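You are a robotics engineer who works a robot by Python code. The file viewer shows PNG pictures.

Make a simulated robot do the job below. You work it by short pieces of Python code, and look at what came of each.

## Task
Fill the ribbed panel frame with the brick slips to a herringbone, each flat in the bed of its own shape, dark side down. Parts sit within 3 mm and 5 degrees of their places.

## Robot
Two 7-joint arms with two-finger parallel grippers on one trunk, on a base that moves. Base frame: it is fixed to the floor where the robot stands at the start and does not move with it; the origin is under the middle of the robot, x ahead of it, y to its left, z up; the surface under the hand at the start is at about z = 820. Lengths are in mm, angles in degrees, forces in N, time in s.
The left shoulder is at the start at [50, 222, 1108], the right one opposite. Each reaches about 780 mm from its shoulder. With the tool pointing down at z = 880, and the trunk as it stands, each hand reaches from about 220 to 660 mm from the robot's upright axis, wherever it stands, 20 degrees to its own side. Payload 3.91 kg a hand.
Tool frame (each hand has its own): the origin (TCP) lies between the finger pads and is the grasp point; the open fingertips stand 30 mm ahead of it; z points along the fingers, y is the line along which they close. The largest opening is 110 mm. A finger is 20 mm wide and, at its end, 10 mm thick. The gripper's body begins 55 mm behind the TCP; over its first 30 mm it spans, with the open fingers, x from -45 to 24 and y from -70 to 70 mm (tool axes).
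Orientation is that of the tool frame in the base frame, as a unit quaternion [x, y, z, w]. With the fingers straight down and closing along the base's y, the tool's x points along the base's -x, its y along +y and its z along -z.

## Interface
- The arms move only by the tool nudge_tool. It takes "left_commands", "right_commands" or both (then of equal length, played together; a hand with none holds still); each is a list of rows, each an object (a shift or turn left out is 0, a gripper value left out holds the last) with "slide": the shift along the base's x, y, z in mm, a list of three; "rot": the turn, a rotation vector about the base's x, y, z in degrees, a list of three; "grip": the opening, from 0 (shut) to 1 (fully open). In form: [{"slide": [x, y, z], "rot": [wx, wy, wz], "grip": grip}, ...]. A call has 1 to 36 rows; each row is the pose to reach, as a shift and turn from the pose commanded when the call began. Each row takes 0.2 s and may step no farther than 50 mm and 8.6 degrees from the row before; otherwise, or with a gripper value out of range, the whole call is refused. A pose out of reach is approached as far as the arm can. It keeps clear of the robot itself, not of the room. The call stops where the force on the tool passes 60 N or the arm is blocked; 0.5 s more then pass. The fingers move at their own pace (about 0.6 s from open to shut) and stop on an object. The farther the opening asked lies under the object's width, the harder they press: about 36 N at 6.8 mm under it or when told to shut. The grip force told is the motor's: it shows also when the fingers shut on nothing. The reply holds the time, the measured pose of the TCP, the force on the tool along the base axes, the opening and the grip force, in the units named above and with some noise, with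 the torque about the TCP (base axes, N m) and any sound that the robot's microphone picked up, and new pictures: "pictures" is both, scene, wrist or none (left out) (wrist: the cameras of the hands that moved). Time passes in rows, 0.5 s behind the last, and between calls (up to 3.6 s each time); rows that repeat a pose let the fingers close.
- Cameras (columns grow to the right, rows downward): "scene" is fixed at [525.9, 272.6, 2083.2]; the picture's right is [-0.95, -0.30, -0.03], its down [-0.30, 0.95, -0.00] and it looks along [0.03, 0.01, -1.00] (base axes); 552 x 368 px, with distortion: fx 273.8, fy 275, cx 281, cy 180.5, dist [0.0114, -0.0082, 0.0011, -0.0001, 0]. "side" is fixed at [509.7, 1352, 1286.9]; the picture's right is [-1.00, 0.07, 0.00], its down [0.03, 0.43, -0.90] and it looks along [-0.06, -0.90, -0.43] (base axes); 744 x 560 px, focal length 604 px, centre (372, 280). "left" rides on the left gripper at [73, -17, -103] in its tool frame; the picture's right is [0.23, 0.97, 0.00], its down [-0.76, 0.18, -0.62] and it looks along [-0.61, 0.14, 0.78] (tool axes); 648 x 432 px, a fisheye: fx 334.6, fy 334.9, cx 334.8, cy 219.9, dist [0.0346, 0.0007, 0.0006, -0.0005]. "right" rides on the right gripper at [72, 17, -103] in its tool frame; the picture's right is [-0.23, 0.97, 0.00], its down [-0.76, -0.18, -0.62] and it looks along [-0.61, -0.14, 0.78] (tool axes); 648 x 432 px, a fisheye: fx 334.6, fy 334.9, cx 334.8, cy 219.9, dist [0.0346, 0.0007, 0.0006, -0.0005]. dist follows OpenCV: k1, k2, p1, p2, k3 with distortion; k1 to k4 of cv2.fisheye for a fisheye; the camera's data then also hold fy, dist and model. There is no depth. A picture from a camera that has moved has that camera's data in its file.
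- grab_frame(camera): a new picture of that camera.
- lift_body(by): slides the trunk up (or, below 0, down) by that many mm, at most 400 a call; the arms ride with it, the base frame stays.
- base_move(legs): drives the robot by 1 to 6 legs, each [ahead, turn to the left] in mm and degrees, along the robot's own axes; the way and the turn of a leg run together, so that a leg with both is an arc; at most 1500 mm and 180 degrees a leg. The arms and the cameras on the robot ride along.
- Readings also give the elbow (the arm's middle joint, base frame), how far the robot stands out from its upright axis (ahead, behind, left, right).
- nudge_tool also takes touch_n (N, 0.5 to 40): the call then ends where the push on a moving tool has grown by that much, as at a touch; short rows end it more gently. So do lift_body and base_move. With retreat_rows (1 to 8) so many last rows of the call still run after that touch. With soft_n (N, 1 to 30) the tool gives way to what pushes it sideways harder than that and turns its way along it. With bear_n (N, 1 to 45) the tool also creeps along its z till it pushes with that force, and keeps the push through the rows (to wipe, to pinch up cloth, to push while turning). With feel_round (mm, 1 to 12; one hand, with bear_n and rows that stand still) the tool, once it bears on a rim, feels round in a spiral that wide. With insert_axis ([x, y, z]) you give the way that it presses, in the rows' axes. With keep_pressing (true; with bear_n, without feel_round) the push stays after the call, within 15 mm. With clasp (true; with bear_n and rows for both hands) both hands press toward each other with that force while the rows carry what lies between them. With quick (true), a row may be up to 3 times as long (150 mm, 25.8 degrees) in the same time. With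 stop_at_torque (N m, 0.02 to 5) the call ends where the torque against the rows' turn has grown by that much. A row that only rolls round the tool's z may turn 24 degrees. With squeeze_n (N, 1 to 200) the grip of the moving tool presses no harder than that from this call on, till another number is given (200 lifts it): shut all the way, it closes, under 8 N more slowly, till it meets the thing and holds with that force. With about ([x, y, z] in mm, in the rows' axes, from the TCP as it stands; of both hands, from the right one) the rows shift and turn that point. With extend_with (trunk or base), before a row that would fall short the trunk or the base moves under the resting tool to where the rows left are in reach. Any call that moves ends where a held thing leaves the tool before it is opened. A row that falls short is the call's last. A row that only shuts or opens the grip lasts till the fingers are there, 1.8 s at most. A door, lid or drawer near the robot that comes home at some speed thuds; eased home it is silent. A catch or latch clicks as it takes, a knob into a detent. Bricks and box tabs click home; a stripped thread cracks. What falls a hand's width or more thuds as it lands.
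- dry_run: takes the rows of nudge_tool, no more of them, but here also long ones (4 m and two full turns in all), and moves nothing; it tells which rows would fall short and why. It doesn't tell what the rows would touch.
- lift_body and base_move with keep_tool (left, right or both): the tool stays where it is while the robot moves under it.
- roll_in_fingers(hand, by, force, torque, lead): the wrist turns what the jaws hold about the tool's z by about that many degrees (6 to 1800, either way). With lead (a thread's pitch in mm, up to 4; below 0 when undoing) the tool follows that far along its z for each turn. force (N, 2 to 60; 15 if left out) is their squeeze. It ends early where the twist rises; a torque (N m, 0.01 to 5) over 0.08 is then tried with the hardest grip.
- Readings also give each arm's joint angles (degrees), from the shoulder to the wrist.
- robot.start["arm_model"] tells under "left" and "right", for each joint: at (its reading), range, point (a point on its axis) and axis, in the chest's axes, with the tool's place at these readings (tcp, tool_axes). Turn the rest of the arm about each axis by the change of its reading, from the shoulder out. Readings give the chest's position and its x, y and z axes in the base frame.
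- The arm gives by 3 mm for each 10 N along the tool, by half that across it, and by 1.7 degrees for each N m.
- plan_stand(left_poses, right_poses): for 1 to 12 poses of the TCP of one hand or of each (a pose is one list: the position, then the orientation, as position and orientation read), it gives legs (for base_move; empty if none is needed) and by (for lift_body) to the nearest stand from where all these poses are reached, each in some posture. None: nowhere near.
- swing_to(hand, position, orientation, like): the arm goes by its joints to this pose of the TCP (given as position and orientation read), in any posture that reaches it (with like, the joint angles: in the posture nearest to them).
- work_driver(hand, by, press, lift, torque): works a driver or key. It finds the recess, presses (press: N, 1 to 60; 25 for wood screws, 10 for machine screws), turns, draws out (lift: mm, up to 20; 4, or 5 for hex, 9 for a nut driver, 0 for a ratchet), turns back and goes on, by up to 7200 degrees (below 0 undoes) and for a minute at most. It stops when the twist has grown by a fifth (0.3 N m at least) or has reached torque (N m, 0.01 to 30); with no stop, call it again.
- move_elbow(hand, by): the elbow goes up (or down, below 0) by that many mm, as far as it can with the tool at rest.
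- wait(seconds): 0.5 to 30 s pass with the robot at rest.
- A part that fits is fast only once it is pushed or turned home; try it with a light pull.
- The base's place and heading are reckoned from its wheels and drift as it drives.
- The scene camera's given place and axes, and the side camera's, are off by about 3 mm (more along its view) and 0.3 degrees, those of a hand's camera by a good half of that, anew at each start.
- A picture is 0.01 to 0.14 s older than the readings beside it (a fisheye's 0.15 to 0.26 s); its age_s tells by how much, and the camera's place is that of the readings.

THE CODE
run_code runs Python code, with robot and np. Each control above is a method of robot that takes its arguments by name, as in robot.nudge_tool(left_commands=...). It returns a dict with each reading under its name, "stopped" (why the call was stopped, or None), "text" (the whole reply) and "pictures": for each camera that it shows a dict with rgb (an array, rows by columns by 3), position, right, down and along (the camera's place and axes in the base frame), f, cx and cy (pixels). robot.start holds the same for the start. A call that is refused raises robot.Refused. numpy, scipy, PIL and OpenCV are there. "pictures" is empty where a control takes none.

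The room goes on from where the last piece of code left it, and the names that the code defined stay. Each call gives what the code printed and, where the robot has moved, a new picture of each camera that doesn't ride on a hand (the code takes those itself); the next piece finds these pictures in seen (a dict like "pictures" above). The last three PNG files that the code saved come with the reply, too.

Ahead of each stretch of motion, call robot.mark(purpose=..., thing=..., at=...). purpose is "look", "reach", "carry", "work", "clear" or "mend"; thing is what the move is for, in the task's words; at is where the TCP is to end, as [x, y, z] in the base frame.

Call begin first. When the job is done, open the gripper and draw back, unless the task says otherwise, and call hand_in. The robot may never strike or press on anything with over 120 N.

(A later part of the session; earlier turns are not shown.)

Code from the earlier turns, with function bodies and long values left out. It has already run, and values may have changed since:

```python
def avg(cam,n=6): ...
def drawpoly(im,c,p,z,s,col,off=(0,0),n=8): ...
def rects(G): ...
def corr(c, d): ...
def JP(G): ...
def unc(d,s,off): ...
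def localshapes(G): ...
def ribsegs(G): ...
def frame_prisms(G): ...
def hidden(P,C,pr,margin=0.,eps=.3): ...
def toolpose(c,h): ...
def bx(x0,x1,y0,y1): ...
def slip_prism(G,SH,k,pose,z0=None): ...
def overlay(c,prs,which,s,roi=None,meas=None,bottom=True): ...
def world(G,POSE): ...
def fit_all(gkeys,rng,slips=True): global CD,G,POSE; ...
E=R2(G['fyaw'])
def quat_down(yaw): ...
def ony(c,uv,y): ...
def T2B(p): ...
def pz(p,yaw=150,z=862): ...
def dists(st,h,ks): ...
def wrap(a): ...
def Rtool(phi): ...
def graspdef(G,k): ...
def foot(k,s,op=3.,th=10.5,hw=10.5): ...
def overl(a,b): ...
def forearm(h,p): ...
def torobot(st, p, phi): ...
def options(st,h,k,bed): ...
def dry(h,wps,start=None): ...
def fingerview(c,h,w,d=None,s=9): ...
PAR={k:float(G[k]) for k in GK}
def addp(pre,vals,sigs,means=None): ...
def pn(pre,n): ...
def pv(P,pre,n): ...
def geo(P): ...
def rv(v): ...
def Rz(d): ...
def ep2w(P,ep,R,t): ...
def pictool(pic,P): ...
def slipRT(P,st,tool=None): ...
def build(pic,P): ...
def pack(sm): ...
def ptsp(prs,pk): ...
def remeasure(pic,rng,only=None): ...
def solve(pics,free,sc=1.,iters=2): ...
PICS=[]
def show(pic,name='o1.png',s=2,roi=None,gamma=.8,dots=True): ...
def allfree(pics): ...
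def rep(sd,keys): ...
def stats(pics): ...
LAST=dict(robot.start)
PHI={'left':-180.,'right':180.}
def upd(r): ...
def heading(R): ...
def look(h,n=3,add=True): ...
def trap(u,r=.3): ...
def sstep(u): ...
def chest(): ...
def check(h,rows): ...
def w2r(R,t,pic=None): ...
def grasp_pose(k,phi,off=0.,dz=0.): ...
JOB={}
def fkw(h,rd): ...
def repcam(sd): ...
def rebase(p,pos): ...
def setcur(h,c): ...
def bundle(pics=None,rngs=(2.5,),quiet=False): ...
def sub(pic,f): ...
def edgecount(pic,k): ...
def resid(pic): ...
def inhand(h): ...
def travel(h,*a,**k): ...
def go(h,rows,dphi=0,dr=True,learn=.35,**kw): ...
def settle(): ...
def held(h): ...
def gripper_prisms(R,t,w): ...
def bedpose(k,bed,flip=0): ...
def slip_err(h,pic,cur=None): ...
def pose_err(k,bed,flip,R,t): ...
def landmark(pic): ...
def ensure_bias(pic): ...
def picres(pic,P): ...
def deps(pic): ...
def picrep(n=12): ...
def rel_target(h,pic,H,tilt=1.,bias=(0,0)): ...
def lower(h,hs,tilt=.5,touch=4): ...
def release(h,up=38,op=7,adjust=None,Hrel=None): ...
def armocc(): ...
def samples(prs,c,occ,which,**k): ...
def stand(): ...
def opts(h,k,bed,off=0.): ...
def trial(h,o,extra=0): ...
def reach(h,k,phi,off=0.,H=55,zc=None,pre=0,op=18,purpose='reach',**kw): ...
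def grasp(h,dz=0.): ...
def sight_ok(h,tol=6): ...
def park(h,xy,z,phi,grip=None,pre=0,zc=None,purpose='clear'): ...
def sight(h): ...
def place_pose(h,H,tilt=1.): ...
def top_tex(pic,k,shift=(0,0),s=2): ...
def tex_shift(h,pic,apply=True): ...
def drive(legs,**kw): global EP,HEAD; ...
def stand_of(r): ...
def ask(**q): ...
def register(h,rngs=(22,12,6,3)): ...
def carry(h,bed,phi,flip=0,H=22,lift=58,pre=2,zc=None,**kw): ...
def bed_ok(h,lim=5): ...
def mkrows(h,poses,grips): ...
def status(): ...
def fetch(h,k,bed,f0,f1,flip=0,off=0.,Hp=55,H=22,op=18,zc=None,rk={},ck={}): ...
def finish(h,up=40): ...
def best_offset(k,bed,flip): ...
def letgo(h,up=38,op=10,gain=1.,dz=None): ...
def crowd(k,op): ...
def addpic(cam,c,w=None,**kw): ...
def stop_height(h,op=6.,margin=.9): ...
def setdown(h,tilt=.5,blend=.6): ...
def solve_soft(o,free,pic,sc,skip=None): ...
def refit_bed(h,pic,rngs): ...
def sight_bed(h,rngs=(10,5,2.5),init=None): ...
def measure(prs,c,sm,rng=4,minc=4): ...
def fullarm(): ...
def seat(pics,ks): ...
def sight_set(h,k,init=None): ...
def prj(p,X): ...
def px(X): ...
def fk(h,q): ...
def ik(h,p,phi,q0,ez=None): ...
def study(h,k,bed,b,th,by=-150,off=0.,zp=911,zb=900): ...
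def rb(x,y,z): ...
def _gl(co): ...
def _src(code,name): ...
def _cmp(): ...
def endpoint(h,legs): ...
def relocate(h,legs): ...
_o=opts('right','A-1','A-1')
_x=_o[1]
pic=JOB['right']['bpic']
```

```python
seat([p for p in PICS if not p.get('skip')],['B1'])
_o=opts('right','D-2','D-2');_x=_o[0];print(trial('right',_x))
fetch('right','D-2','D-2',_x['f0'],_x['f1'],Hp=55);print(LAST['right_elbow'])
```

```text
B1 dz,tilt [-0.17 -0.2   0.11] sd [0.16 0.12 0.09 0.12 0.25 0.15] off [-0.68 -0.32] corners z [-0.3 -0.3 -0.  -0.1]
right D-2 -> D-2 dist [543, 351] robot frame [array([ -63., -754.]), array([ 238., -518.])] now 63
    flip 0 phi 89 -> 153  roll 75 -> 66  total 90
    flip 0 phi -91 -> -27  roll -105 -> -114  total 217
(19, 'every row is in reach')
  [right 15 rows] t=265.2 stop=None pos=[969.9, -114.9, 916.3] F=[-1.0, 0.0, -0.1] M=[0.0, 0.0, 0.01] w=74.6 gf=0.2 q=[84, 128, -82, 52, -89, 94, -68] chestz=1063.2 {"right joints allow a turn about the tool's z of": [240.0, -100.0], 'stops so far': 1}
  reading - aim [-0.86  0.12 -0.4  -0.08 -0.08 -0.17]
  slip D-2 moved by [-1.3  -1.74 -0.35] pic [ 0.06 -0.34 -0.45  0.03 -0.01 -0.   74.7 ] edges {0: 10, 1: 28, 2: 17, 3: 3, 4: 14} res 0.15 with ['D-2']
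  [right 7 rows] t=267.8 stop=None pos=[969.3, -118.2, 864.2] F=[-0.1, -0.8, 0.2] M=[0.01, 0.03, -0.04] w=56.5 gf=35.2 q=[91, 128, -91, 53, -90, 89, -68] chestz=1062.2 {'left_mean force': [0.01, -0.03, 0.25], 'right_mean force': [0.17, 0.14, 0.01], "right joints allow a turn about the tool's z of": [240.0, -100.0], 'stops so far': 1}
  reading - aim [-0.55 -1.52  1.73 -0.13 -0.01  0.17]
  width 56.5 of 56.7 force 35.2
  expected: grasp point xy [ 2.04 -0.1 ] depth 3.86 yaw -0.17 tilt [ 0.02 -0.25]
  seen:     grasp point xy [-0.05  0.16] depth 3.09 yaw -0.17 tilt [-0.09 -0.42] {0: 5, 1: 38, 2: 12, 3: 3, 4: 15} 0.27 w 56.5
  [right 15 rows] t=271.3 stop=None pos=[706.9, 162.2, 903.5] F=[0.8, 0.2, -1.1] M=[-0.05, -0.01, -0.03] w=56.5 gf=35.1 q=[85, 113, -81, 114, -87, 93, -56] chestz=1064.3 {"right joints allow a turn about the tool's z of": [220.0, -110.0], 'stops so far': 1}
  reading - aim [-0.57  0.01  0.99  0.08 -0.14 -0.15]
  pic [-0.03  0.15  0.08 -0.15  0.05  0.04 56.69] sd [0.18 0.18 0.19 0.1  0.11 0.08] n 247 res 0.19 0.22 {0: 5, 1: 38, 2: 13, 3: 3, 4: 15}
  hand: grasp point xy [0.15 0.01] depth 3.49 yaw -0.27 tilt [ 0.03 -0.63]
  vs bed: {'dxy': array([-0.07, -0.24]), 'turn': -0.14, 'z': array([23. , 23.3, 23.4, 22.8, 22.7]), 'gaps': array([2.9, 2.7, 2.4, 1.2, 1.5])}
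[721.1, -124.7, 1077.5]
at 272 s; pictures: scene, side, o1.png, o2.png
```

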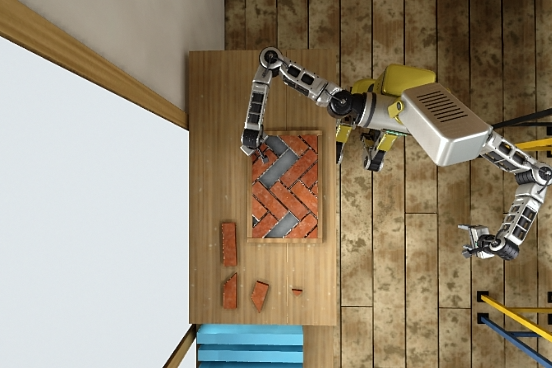

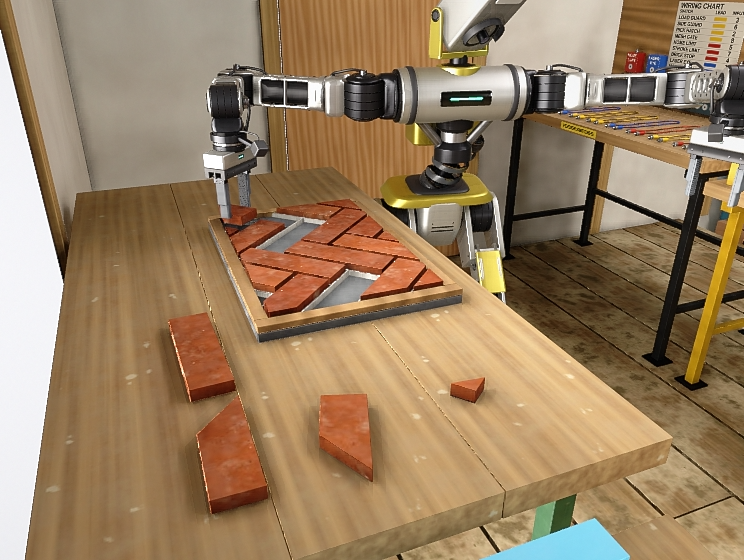

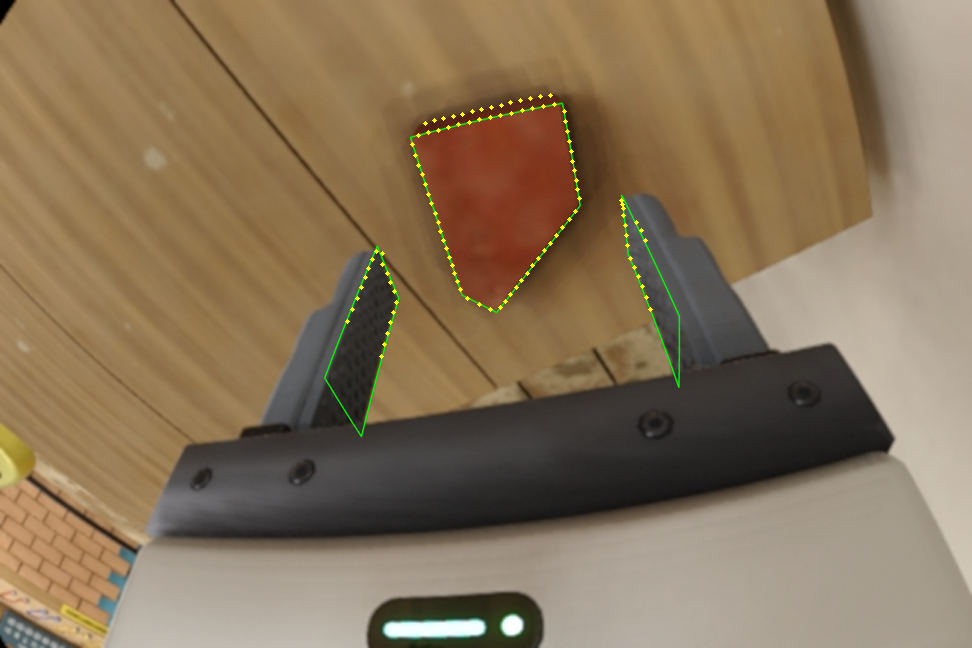

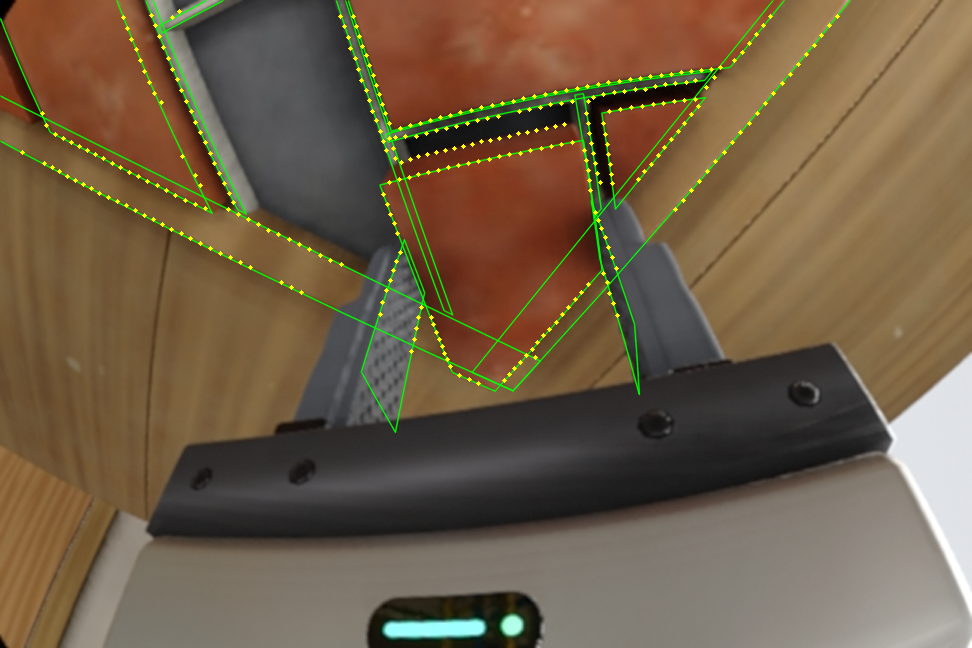

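```python
finish('right',up=58)
```

```text
finger limit 6.3 A-2 from 23.0
  [right 6 rows] t=273.3 stop=None pos=[708.2, 160.7, 887.1] F=[-1.7, -0.7, -1.6] M=[-0.01, -0.01, 0.03] w=56.5 gf=35.4 q=[84, 114, -84, 114, -88, 90, -56] chestz=1064.3 {"right joints allow a turn about the tool's z of": [220.0, -110.0], 'stops so far': 1}
  reading - aim [ 0.83 -1.41  0.26 -0.06  0.05 -0.25]
  mean force [-0.67, 0.3, -1.67] [0.03, 0.0, 0.03]
  pic [ 0.    1.39 -0.07 -0.03 -0.1   0.19 56.7 ] sd [0.13 0.15 0.15 0.09 0.1  0.06] n 270 res 0.16 0.21 {0: 5, 1: 38, 2: 13, 3: 3, 4: 15}
  hand: grasp point xy [0.23 0.01] depth 3.62 yaw -0.22 tilt [ 0.11 -0.63]
  vs bed: {'dxy': array([0.72, 0.05]), 'turn': 0.03, 'z': array([6.9, 7.2, 7.4, 6.8, 6.7]), 'gaps': array([2.4, 3.3, 3.1, 1.3, 0.7])}
  last shift [-0.72 -0.04 -0.31] 0
  [right 8 rows] t=275.9 stop=None pos=[707.2, 160.7, 945.3] F=[-0.7, -0.8, 0.7] M=[-0.01, 0.0, 0.0] w=66.3 gf=0.0 q=[86, 112, -73, 113, -84, 102, -55] chestz=1063.1 {"right joints allow a turn about the tool's z of": [230.0, -110.0], 'stops so far': 1}
  reading - aim [ 0.55 -1.37  0.77  0.07  0.14  0.22]
  pic [ 0.38  2.11  0.78 -0.28  0.11  0.05 66.52] res 0.2 0.22 {0: 9, 1: 13, 2: 16, 3: 3, 4: 13}
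  lies flat-fit: {'dxy': array([ 0.64, -0.19]), 'turn': 0.24, 'z': array([0., 0., 0., 0., 0.]), 'gaps': array([2.6, 3.3, 2.7, 1.1, 0.7])}
D-2 dz,tilt [ 0.88 -0.74  0.81] sd [0.34 0.36 0.25 0.63 1.09 0.86] off [ 0.18 -0.1 ] corners z [0.3 0.6 1.6 1.1 0.8]
at 276 s; pictures: scene, side, o2.png, o3.png
```

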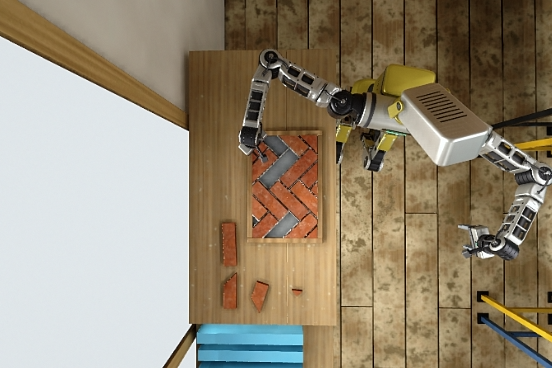

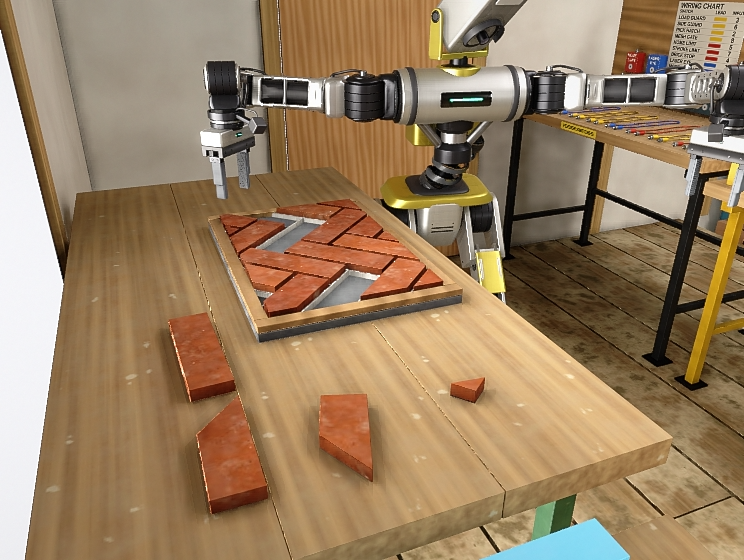

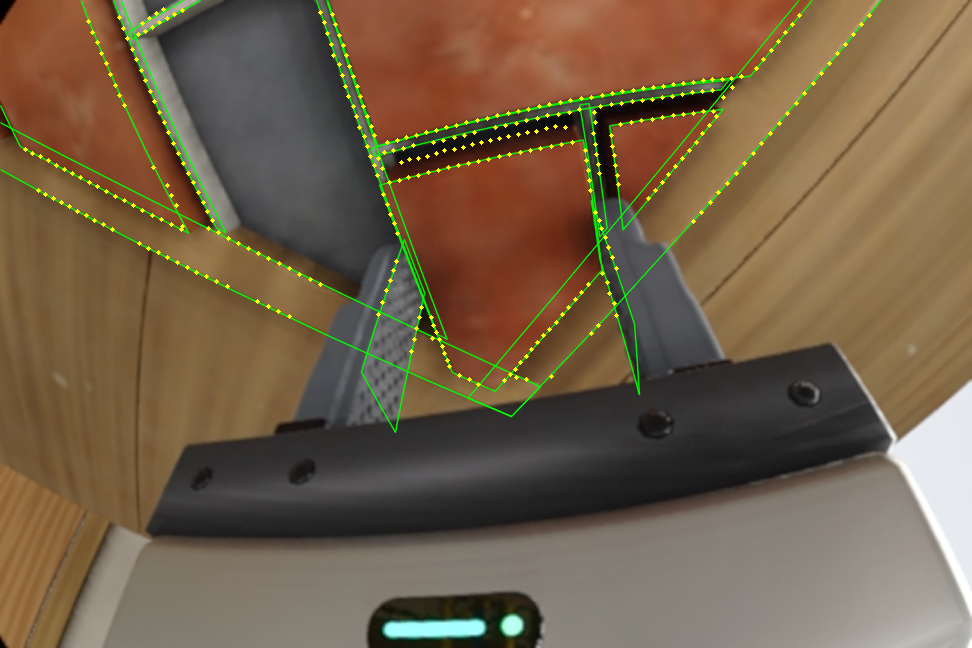

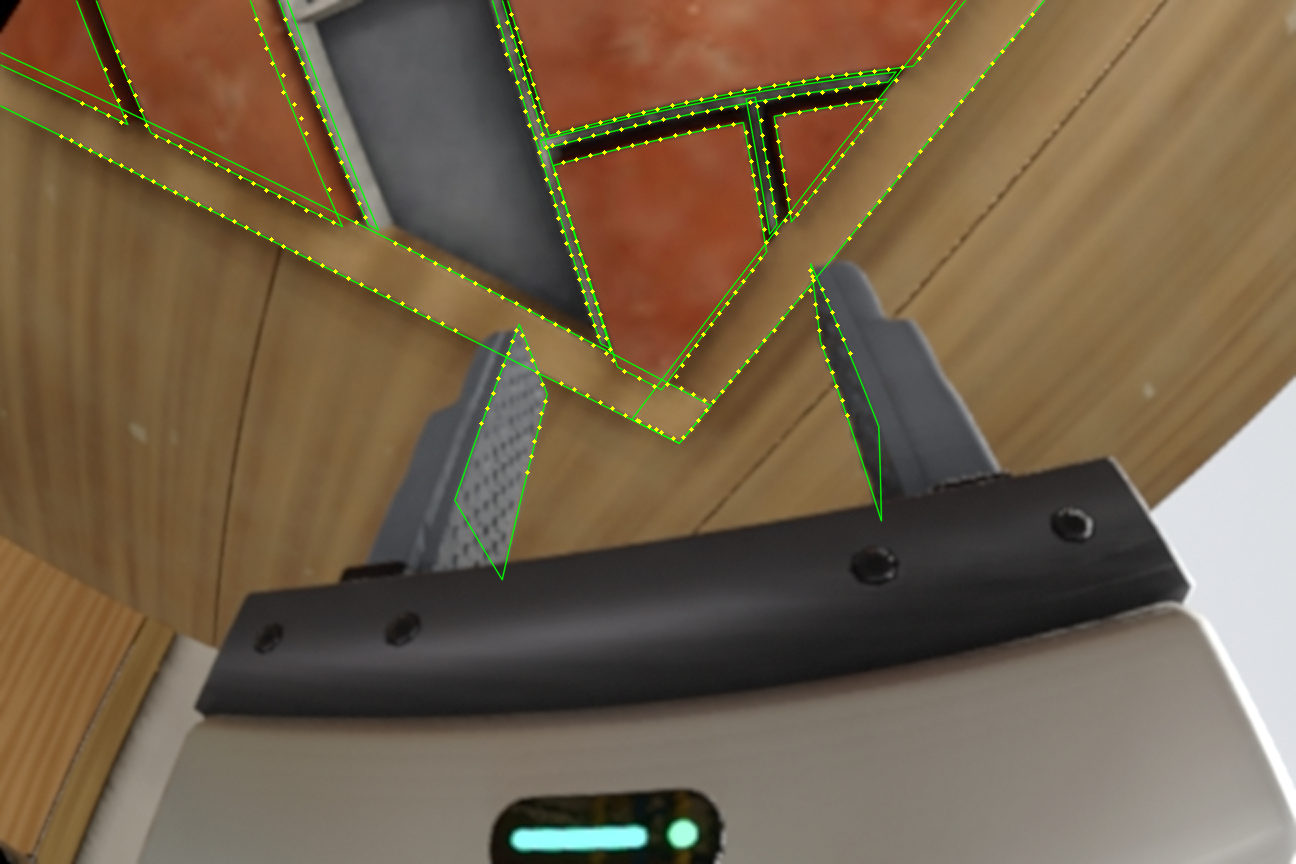

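```python
ps=addpic('side',avg('side',4),s=1.,occ=fullarm()); bundle(); seat([p for p in PICS if not p.get('skip')],['D-2','A-1','A-2','B1','B-2']); show(ps,'o2.png',5.5,(195,190,475,350),dots=False)
def _cmp():
    for b,th in(((162,238),-39),((162,248),-40),((189,215),-30)):
        print(b,th)
        for k,bed in(('A0','A0'),('C0','C0'),('D0','D-1'),('C-2','C-2')): study('left',k,bed,b,th,by=-50)
_cmp();print(stand()[0]@E,stand()[1]-PAR['fyaw'])
```

```text
{'fx': (538.51, 0.31), 'fy': (303.26, 0.32), 'fyaw': (17.72, 0.04), 'h1': (147.24, 0.08), 'h2': (229.61, 0.13), 'rw': (21.66, 0.03), 'zt': (819.78, 0.18), 'zb': (835.74, 0.17), 'zr': (842.53, 0.17), 'zm': (845.01, 0.18), 'W': (64.98, 0.04), 'L': (201.75, 0.11), 'tr': (2.84, 0.03), 'g': (4.13, 0.01), 'g2': (1.43, 0.04), 'T': (17.77, 0.06), 'o1': (75.14, 0.05), 'o2': (12.04, 0.04)}
scene [ 0.63  1.    3.75 -0.07  0.21  0.06] [2.54, 2.27, 1.23, 0.1, 0.12, 0.05]
side [ 1.89  2.22 -2.81 -0.13  0.09  0.05] [0.83, 0.32, 0.74, 0.01, 0.04, 0.02]
left [ 0.88  0.7  -3.08 -0.25  0.15  0.  ] [0.11, 0.17, 0.18, 0.05, 0.04, 0.04]
right [-0.39 -0.22 -0.35 -0.07  0.05 -0.16] [0.08, 0.12, 0.14, 0.03, 0.03, 0.03]
D-2 dz,tilt [ 0.6  -0.28  0.31] sd [0.28 0.29 0.25 0.48 0.87 0.76] off [ 0.39 -0.15] corners z [0.4 0.5 0.9 0.7 0.6]
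A-1 dz,tilt [-0.15  0.06  0.37] sd [0.1  0.08 0.06 0.14 0.29 0.44] off [0.32 1.19] corners z [-0.2  0.1 -0.2 -0.4]
A-2 dz,tilt [ 0.05 -0.94  0.89] sd [0.34 0.22 0.31 0.22 0.75 1.03] off [0.45 0.12] corners z [-0.4  0.4  0.1]
B1 dz,tilt [-0.01 -0.12  0.07] sd [0.16 0.12 0.09 0.12 0.23 0.14] off [-0.7  -0.13] corners z [-0.1 -0.1  0.1  0.1]
B-2 dz,tilt [ 0.22 -0.01  0.26] sd [0.18 0.17 0.16 0.23 0.43 0.43] off [ 0.25 -0.75] corners z [0.1 0.3 0.4 0. ]
(162, 238) -39
  A0   0 at [447 552] d516 j2 70 j4 63 j6 93 j7 -55/124 -> at [488 144] d444 j2 33 j4 89 j6 92 j7 -40/139
  A0   1 at [447 552] d516 j2 70 j4 63 j6 93 j7 -55/124 -> at [488 144] d444 j2 33 j4 89 j6 92 j7 139/-40
  C0   0 at [305 724] d562 j2 81 j4 40 j6 93 j7 86/-93 -> at [305 336] d279 j2 86 j4 130 j6 92 j7 -52/127
  D0   0 at [200 643] d447 j2 113 j4 88 j6 93 j7 -94/85 -> at [569  67] d541 j2 9 j4 52 j6 92 j7 -142/37
  C-2  0 at [ 72 529] d308 j2 146 j4 123 j6 93 j7 10/-169 -> at [422 396] d410 j2 73 j4 98 j6 92 j7 154/-25
(162, 248) -40
  A0   0 at [444 552] d514 j2 71 j4 64 j6 93 j7 -54/125 -> at [492 145] d448 j2 33 j4 87 j6 92 j7 -40/139
  A0   1 at [444 552] d514 j2 71 j4 64 j6 93 j7 -54/125 -> at [492 145] d448 j2 33 j4 87 j6 92 j7 139/-40
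  C0   0 at [298 721] d557 j2 83 j4 43 j6 93 j7 88/-91 -> at [306 334] d279 j2 86 j4 130 j6 92 j7 -51/128
  D0   0 at [195 639] d441 j2 115 j4 89 j6 93 j7 -93/86 -> at [574  69] d545 j2 8 j4 50 j6 92 j7 -142/37
  C-2  0 at [ 69 523] d301 j2 147 j4 125 j6 93 j7 12/-167 -> at [421 395] d409 j2 73 j4 99 j6 92 j7 155/-24
(189, 215) -30
  A0   0 at [493 482] d513 j2 62 j4 65 j6 93 j7 -54/125 -> at [470  72] d445 j2 23 j4 88 j6 92 j7 -40/139
  A0   1 at [493 482] d513 j2 62 j4 65 j6 93 j7 -54/125 -> at [470  72] d445 j2 23 j4 88 j6 92 j7 139/-40
  C0   0 at [379 674] d558 j2 74 j4 42 j6 93 j7 87/-92 -> at [319 291] d277 j2 77 j4 131 j6 92 j7 -51/128
  D0   0 at [263 611] d443 j2 105 j4 89 j6 93 j7 -93/86 -> at [537 -17] d542 j2 0 j4 52 j6 92 j7 -142/37
  C-2  0 at [119 518] d304 j2 138 j4 124 j6 93 j7 11/-168 -> at [444 331] d408 j2 64 j4 99 j6 92 j7 155/-24
[ 167.83278624 -181.7873104 ] 78.35436903931652
at 276 s; pictures: o2.png
```

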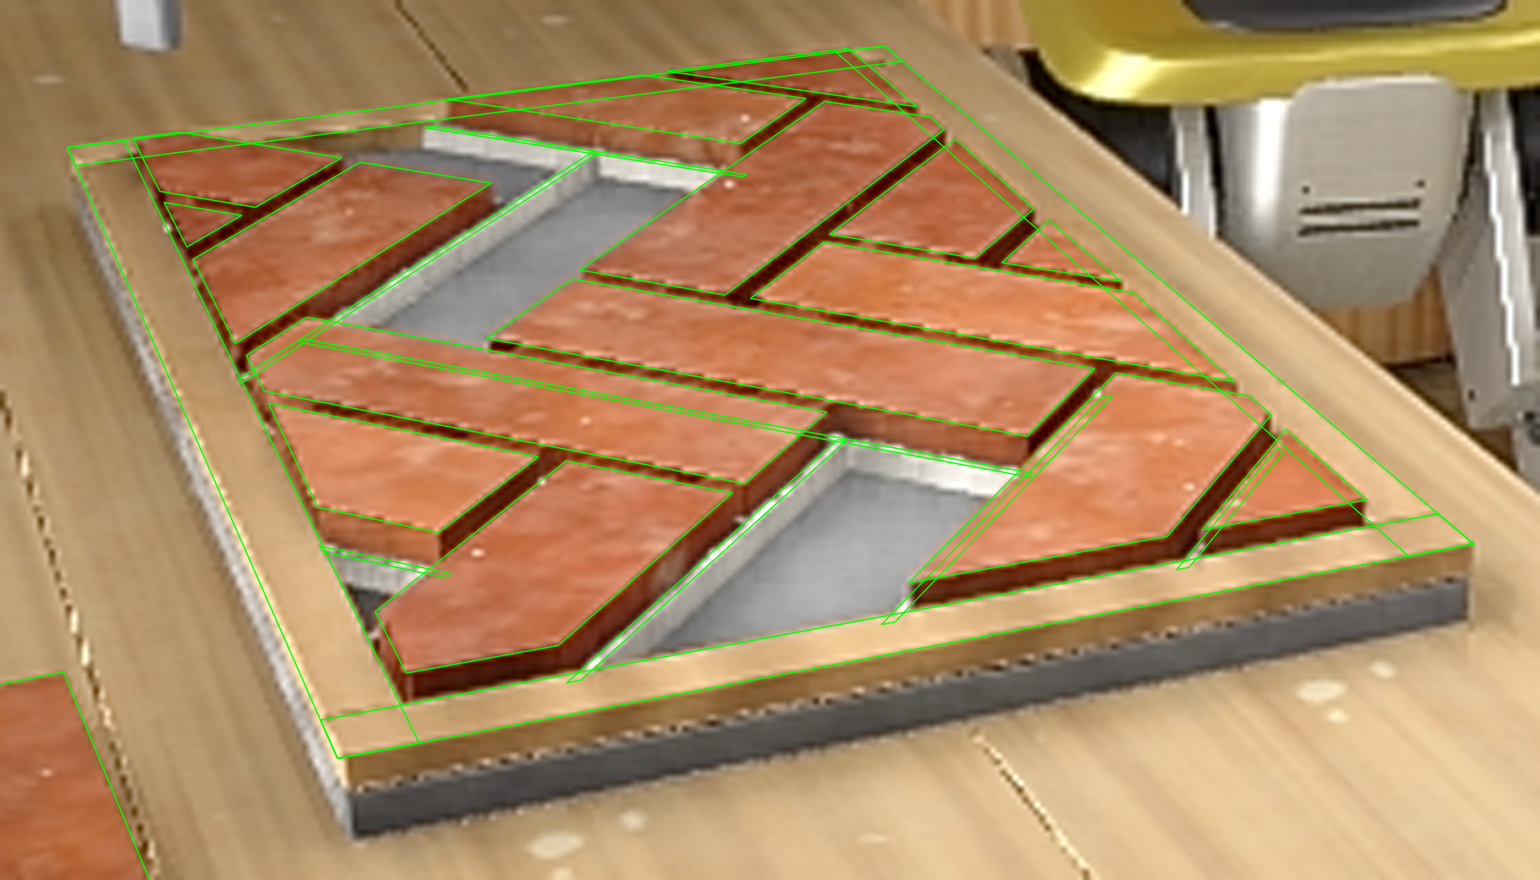

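```python
_legs=[[0,12.75],[413,0],[0,-121.1],[34,0]]
_r=relocate('left',_legs)
pic=register('left');show(pic,'o1.png',2)
```

```text
time: 285.7
left_position: [635.8, 556.1, 943.0]
left_orientation: [0.775, -0.632, 0.002, -0.001]
left_contact_force: [-0.3, 0.2, 0.1]
left_moment: [0.02, 0.02, 0.02]
left_gripper_width: 74.4
left_finger_force: 0.2
left_joint angles: [97.8, 69.6, -87.0, 92.4, -86.9, 100.0, -42.3]
left_elbow: [392.3, 706.3, 1081.8]
right_position: [233.5, -294.0, 945.8]
right_orientation: [0.927, 0.375, -0.001, 0.002]
right_contact_force: [-0.2, -0.1, -0.4]
right_moment: [0.01, -0.02, 0.02]
right_gripper_width: 66.3
right_finger_force: 0.1
right_joint angles: [86.2, 112.0, -73.1, 112.8, -83.6, 101.8, -55.4]
right_elbow: [-39.7, -217.5, 1075.1]
trunk travel left (down, up): [-305.0, 178.0]
robot x, y, heading: [118.5, 262.9, -12.8]
stands out: [510.0, 293.0, 553.0, 569.0]
chest position: [116.7, 262.7, 1063.0]
chest axes: [[0.9747, -0.2235, 0.0002], [0.2235, 0.9747, 0.0], [-0.0002, 0.0, 1.0]]
stops so far: 1
left reading - aim [1.2 0.1 1. ] 0.06
right reading - aim [-0.1  0.7  1. ] -0.02
  drift [ -5.24 -12.52  -1.14] 148 0.56
  drift [ -3.86 -12.51  -1.  ] 335 0.36
  drift [ -3.83 -12.41  -1.02] 414 0.35
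  drift [ -3.88 -12.58  -1.03] 414 0.3
  pic [ 0.08  0.57 -0.02  0.14  0.03 -0.01] stand [185.3 211.4] -31.7
at 286 s; pictures: scene, side, o1.png
```

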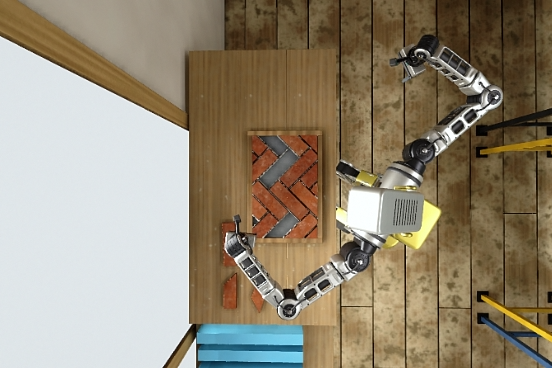

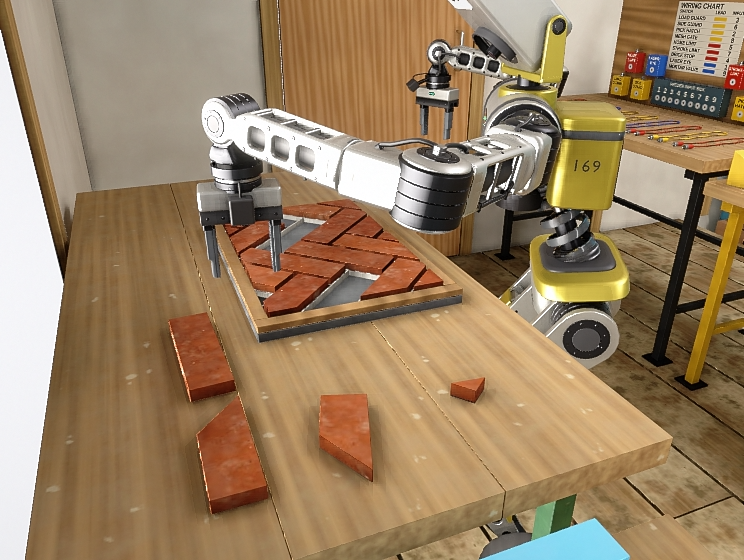

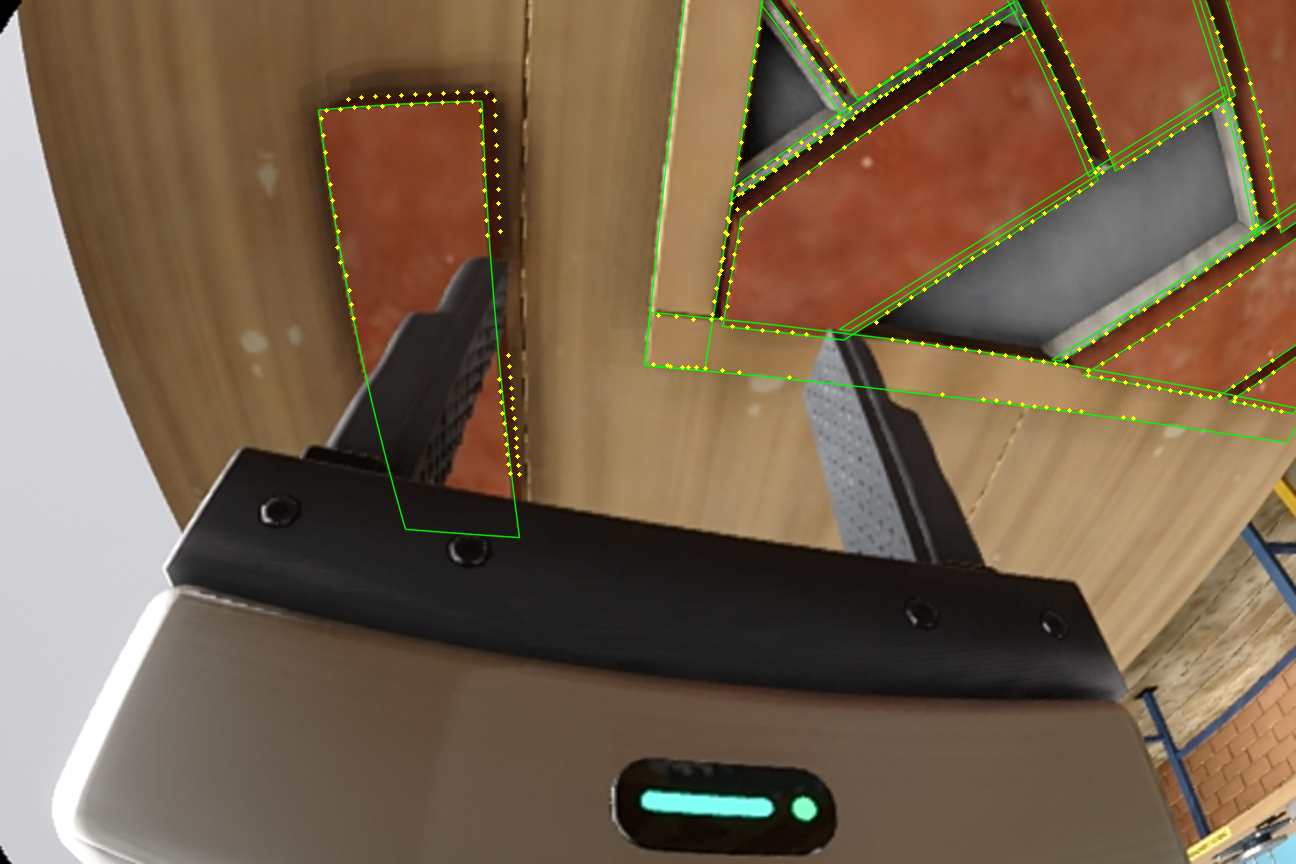

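```python
OP={}
for _k,_b in(('A0','A0'),('C0','C0'),('D0','D-1'),('C-2','C-2')):
    OP[_k]=opts('left',_k,_b)
    study('left',_k,_b,stand()[0]@E,stand()[1]-PAR['fyaw'],by=-49)
    for _x in OP[_k]: print('     ',trial('left',_x))
    print('  crowd',crowd(_k,18))
print(PHI)
```

```text
left A0 -> A0 dist [512, 438] robot frame [array([480., 501.]), array([468.,  91.])] now -78
    flip 0 phi -70 -> -117  roll -63 -> -48  total 56
    flip 0 phi 110 -> 63  roll 117 -> 132  total 236
    flip 1 phi -70 -> 63  roll -63 -> 132  total 141
    flip 1 phi 110 -> -117  roll 117 -> -48  total 416
  A0   0 at [480 501] d512 j2 64 j4 65 j6 93 j7 -55/124 -> at [468  91] d438 j2 27 j4 90 j6 92 j7 -39/140
  A0   1 at [480 501] d512 j2 64 j4 65 j6 93 j7 -55/124 -> at [468  91] d438 j2 27 j4 90 j6 92 j7 140/-39
      (19, 'every row is in reach')
      (19, 'every row is in reach')
      (19, 'every row is in reach')
      (19, 'every row is in reach')
  crowd (30, [])
left C0 -> C0 dist [561, 274] robot frame [array([361., 689.]), array([312., 305.])] now -78
    flip 0 phi 108 -> -117  roll 81 -> -65  total 411
    flip 0 phi -72 -> 63  roll -99 -> 115  total 141
  C0   0 at [361 689] d561 j2 76 j4 41 j6 93 j7 86/-93 -> at [312 305] d274 j2 81 j4 131 j6 92 j7 -53/126
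      (19, 'every row is in reach')
      (19, 'every row is in reach')
  crowd (30, [])
left D0 -> D-1 dist [446, 535] robot frame [array([247., 623.]), array([539.,   4.])] now -78
    flip 0 phi -91 -> -207  roll -104 -> -147  total 129
    flip 0 phi 89 -> -27  roll 76 -> 33  total 284
  D0   0 at [247 623] d446 j2 107 j4 88 j6 93 j7 -95/84 -> at [539   4] d535 j2 3 j4 55 j6 92 j7 -140/39
      (19, 'every row is in reach')
      (19, 'every row is in reach')
  crowd (30, [])
left C-2 -> C-2 dist [309, 405] robot frame [array([105., 526.]), array([435., 349.])] now -78
    flip 0 phi 12 -> 108  roll -2 -> 145  total 186
    flip 0 phi 192 -> -72  roll 178 -> -35  total 534
  C-2  0 at [105 526] d309 j2 140 j4 123 j6 93 j7 9/-170 -> at [435 349] d405 j2 67 j4 100 j6 92 j7 154/-25
      (19, 'every row is in reach')
      (19, 'left hand would fall short: row 6, 8 (row 6: joint 2, 7 at its end (1 is at the shoulder); short by 9.0 mm and 7.0 degrees; another posture of the arm reaches the last pose; with extend_with the robot looks for a place from which the rows are in reach)')
  crowd (30, [])
{'left': np.float64(-78.35053936038202), 'right': np.float64(44.07159813489814)}
at 286 s; pictures: scene, side
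```

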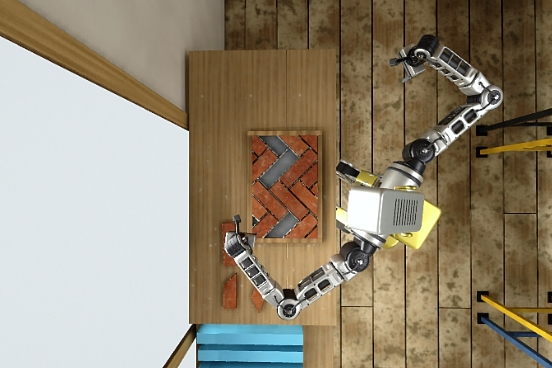

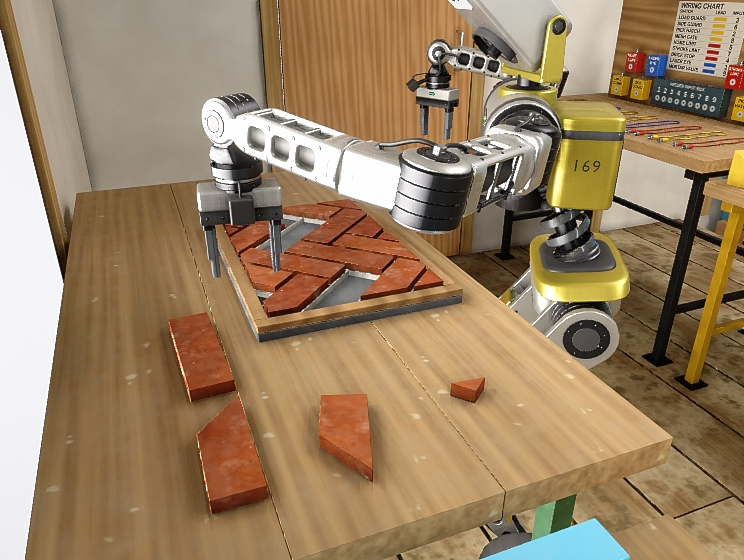

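```python
_x=OP['A0'][0];fetch('left','A0','A0',_x['f0'],_x['f1'],flip=0,Hp=68);print(LAST['left_elbow'])
```

```text
[left 5 rows] t=287.7 stop=None pos=[695.5, 643.8, 929.7] F=[-0.5, -0.1, 0.2] M=[0.07, -0.02, 0.0] w=74.4 gf=0.0 q=[96, 65, -87, 66, -91, 98, -55] chestz=1063.0 {"left joints allow a turn about the tool's z of": [110.0, -220.0], 'stops so far': 1}
  reading - aim [-1.55 -0.03  0.05  0.19 -0.13 -0.17]
  slip A0 moved by [-0.16 -0.18 -0.19] pic [ 0.72  0.06 -0.5   0.1   0.13 -0.03 74.5 ] edges {0: 10, 1: 38, 3: 35} res 0.56 with ['A0']
  [left 7 rows] t=290.3 stop=None pos=[696.5, 644.7, 863.3] F=[-0.1, -0.2, -0.4] M=[0.02, -0.11, 0.0] w=56.5 gf=36.0 q=[87, 66, -88, 66, -91, 89, -55] chestz=1063.0 {'left_mean force': [-0.56, -0.05, 0.36], 'right_mean force': [0.08, 0.13, -0.03], "left joints allow a turn about the tool's z of": [110.0, -220.0], 'stops so far': 1}
  reading - aim [-0.97  0.82  1.38 -0.19 -0.08 -0.1 ]
  width 56.5 of 56.7 force 36.0
  expected: grasp point xy [ 0.97 -0.15] depth 4.75 yaw 0.08 tilt [0.04 0.01]
  seen:     grasp point xy [0.96 0.11] depth 5.13 yaw 0.04 tilt [-0.04 -0.04] {1: 31, 3: 20} 0.17 w 56.47
  [left 16 rows] t=293.9 stop=None pos=[593.1, 247.0, 897.9] F=[-0.4, -0.7, -4.4] M=[-0.06, -0.03, -0.04] w=56.5 gf=35.3 q=[92, 27, -88, 91, -88, 93, -39] chestz=1062.0 {"left joints allow a turn about the tool's z of": [130.0, -210.0], 'stops so far': 1}
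  reading - aim [-1.15 -0.51 -2.48  0.18 -0.29  0.3 ]
  pic [-0.13  1.19  0.13  0.01 -0.17  0.15 56.58] sd [0.17 0.12 0.16 0.08 0.06 0.04] n 457 res 0.15 0.08 {3: 21, 1: 31}
  hand: grasp point xy [ 0.99 -0.12] depth 4.63 yaw -0.02 tilt [0.06 0.07]
  vs bed: {'dxy': array([-1.34,  1.11]), 'turn': 0.46, 'z': array([20.3, 20.1, 18.6, 18.7]), 'gaps': array([2.1, 0.2, 2.9, 3.6])}
  texture: shift -0.37 match 0.97
  hand: grasp point xy [ 0.63 -0.12] depth 4.63 yaw -0.02 tilt [0.06 0.07] {'dxy': array([-1.18,  1.44]), 'turn': 0.46, 'z': array([20.3, 20.1, 18.6, 18.7]), 'gaps': array([1.7, 0.2, 3.2, 3.6])}
[505.5, 521.7, 1072.3]
at 294 s; pictures: scene, side, o1.png, o2.png
```

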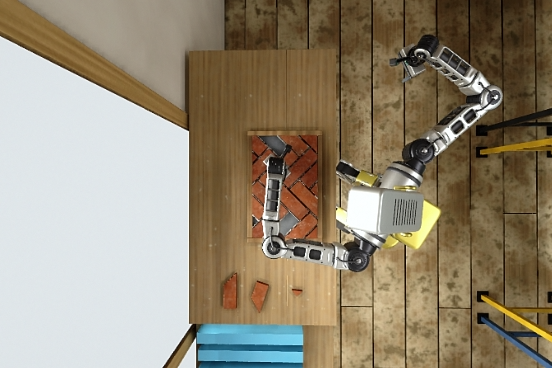

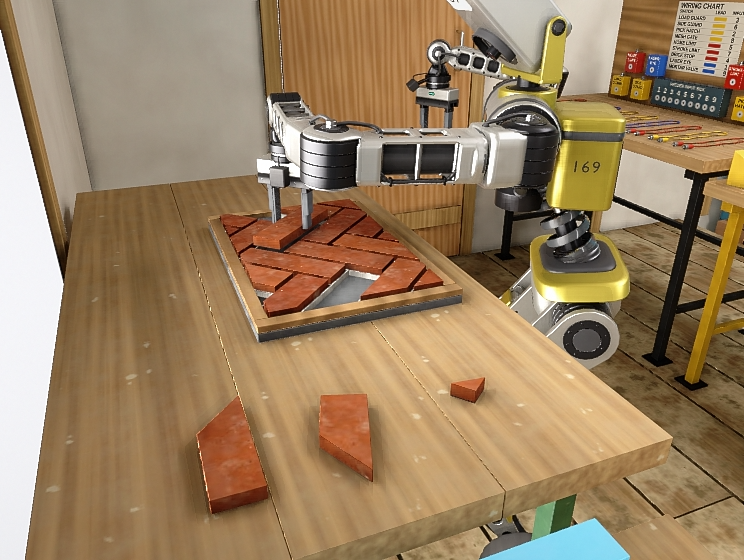

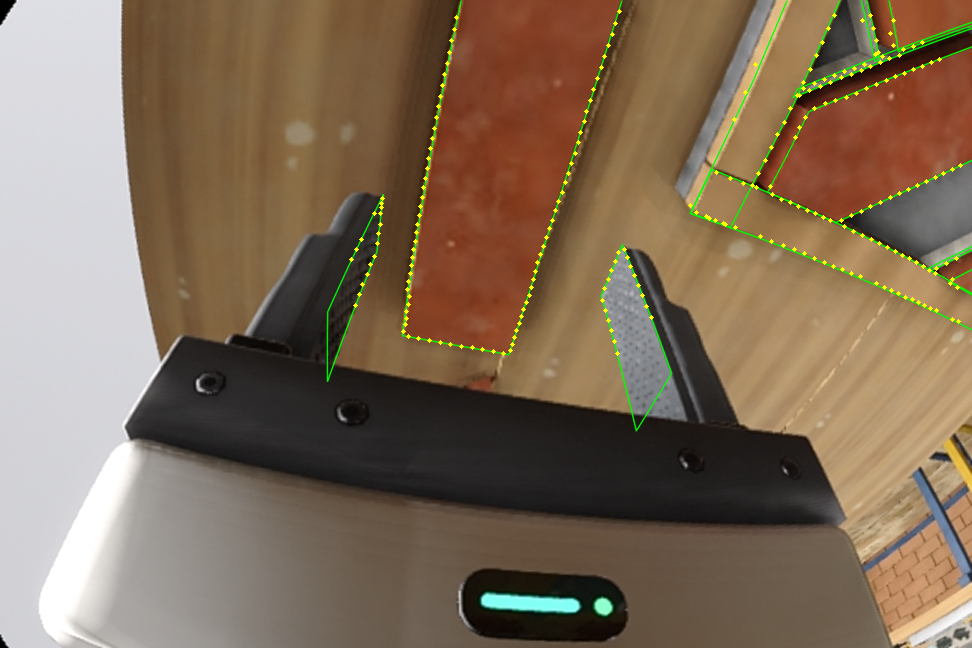

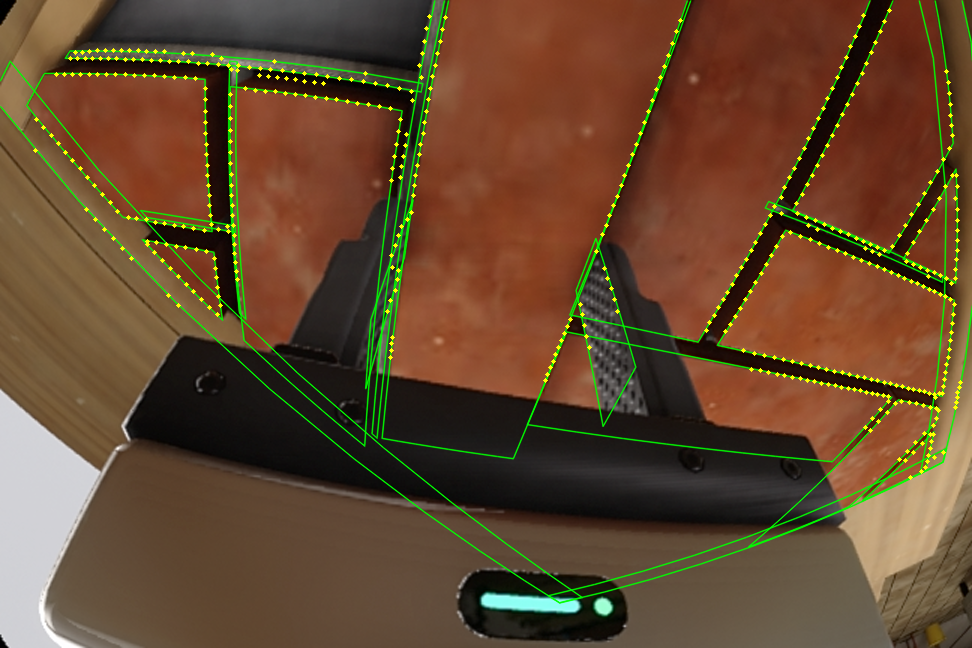

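```python
finish('left',up=56)
```

```text
finger limit 7.4 A-1 from 19.4
  [left 5 rows] t=295.7 stop=None pos=[595.1, 248.8, 888.4] F=[-0.3, -0.7, -4.9] M=[0.03, 0.01, -0.01] w=56.5 gf=36.1 q=[91, 27, -88, 91, -89, 92, -40] chestz=1062.0 {"left joints allow a turn about the tool's z of": [130.0, -210.0], 'stops so far': 1}
  reading - aim [ 0.31  2.79  0.11 -0.25 -0.06  0.28]
  mean force [-0.11, -0.09, -3.9] [0.04, 0.03, 0.03]
  pic [-0.27 -1.44  0.42 -0.11 -0.02  0.16 56.49] sd [0.17 0.12 0.16 0.09 0.06 0.04] n 439 res 0.16 0.08 {1: 32, 3: 20}
  hand: grasp point xy [ 0.64 -0.14] depth 4.94 yaw 0.03 tilt [0.   0.12]
  vs bed: {'dxy': array([ 0.34, -0.01]), 'turn': 0.02, 'z': array([ 9.7,  9.6, 10.7, 10.7]), 'gaps': array([2.6, 3. , 2.8, 2.4])}
  last shift [ 0.    0.   -2.14] 0
  [left 8 rows] t=298.4 stop=None pos=[596.6, 247.9, 943.8] F=[0.4, -0.1, 0.2] M=[0.01, -0.01, 0.02] w=66.8 gf=0.1 q=[97, 26, -86, 89, -84, 97, -41] chestz=1062.5 {"left joints allow a turn about the tool's z of": [130.0, -210.0], 'stops so far': 1}
  reading - aim [ 1.81  1.89  1.65 -0.16 -0.01 -0.13]
  pic [-0.77  0.01 -0.27 -0.12 -0.03  0.17 66.83] res 0.4 0.11 {1: 39, 3: 36, 0: 10}
  lies flat-fit: {'dxy': array([0.21, 0.17]), 'turn': 0.13, 'z': array([0., 0., 0., 0.]), 'gaps': array([2.4, 2.6, 2.9, 2.4])}
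A0 dz,tilt [ 0.57  0.09 -0.04] sd [0.36 0.76 0.09 0.53 0.69 1.09] off [-0.02 -0.38] corners z [0.7 0.7 0.4 0.4]
at 299 s; pictures: scene, side, o2.png, o3.png
```

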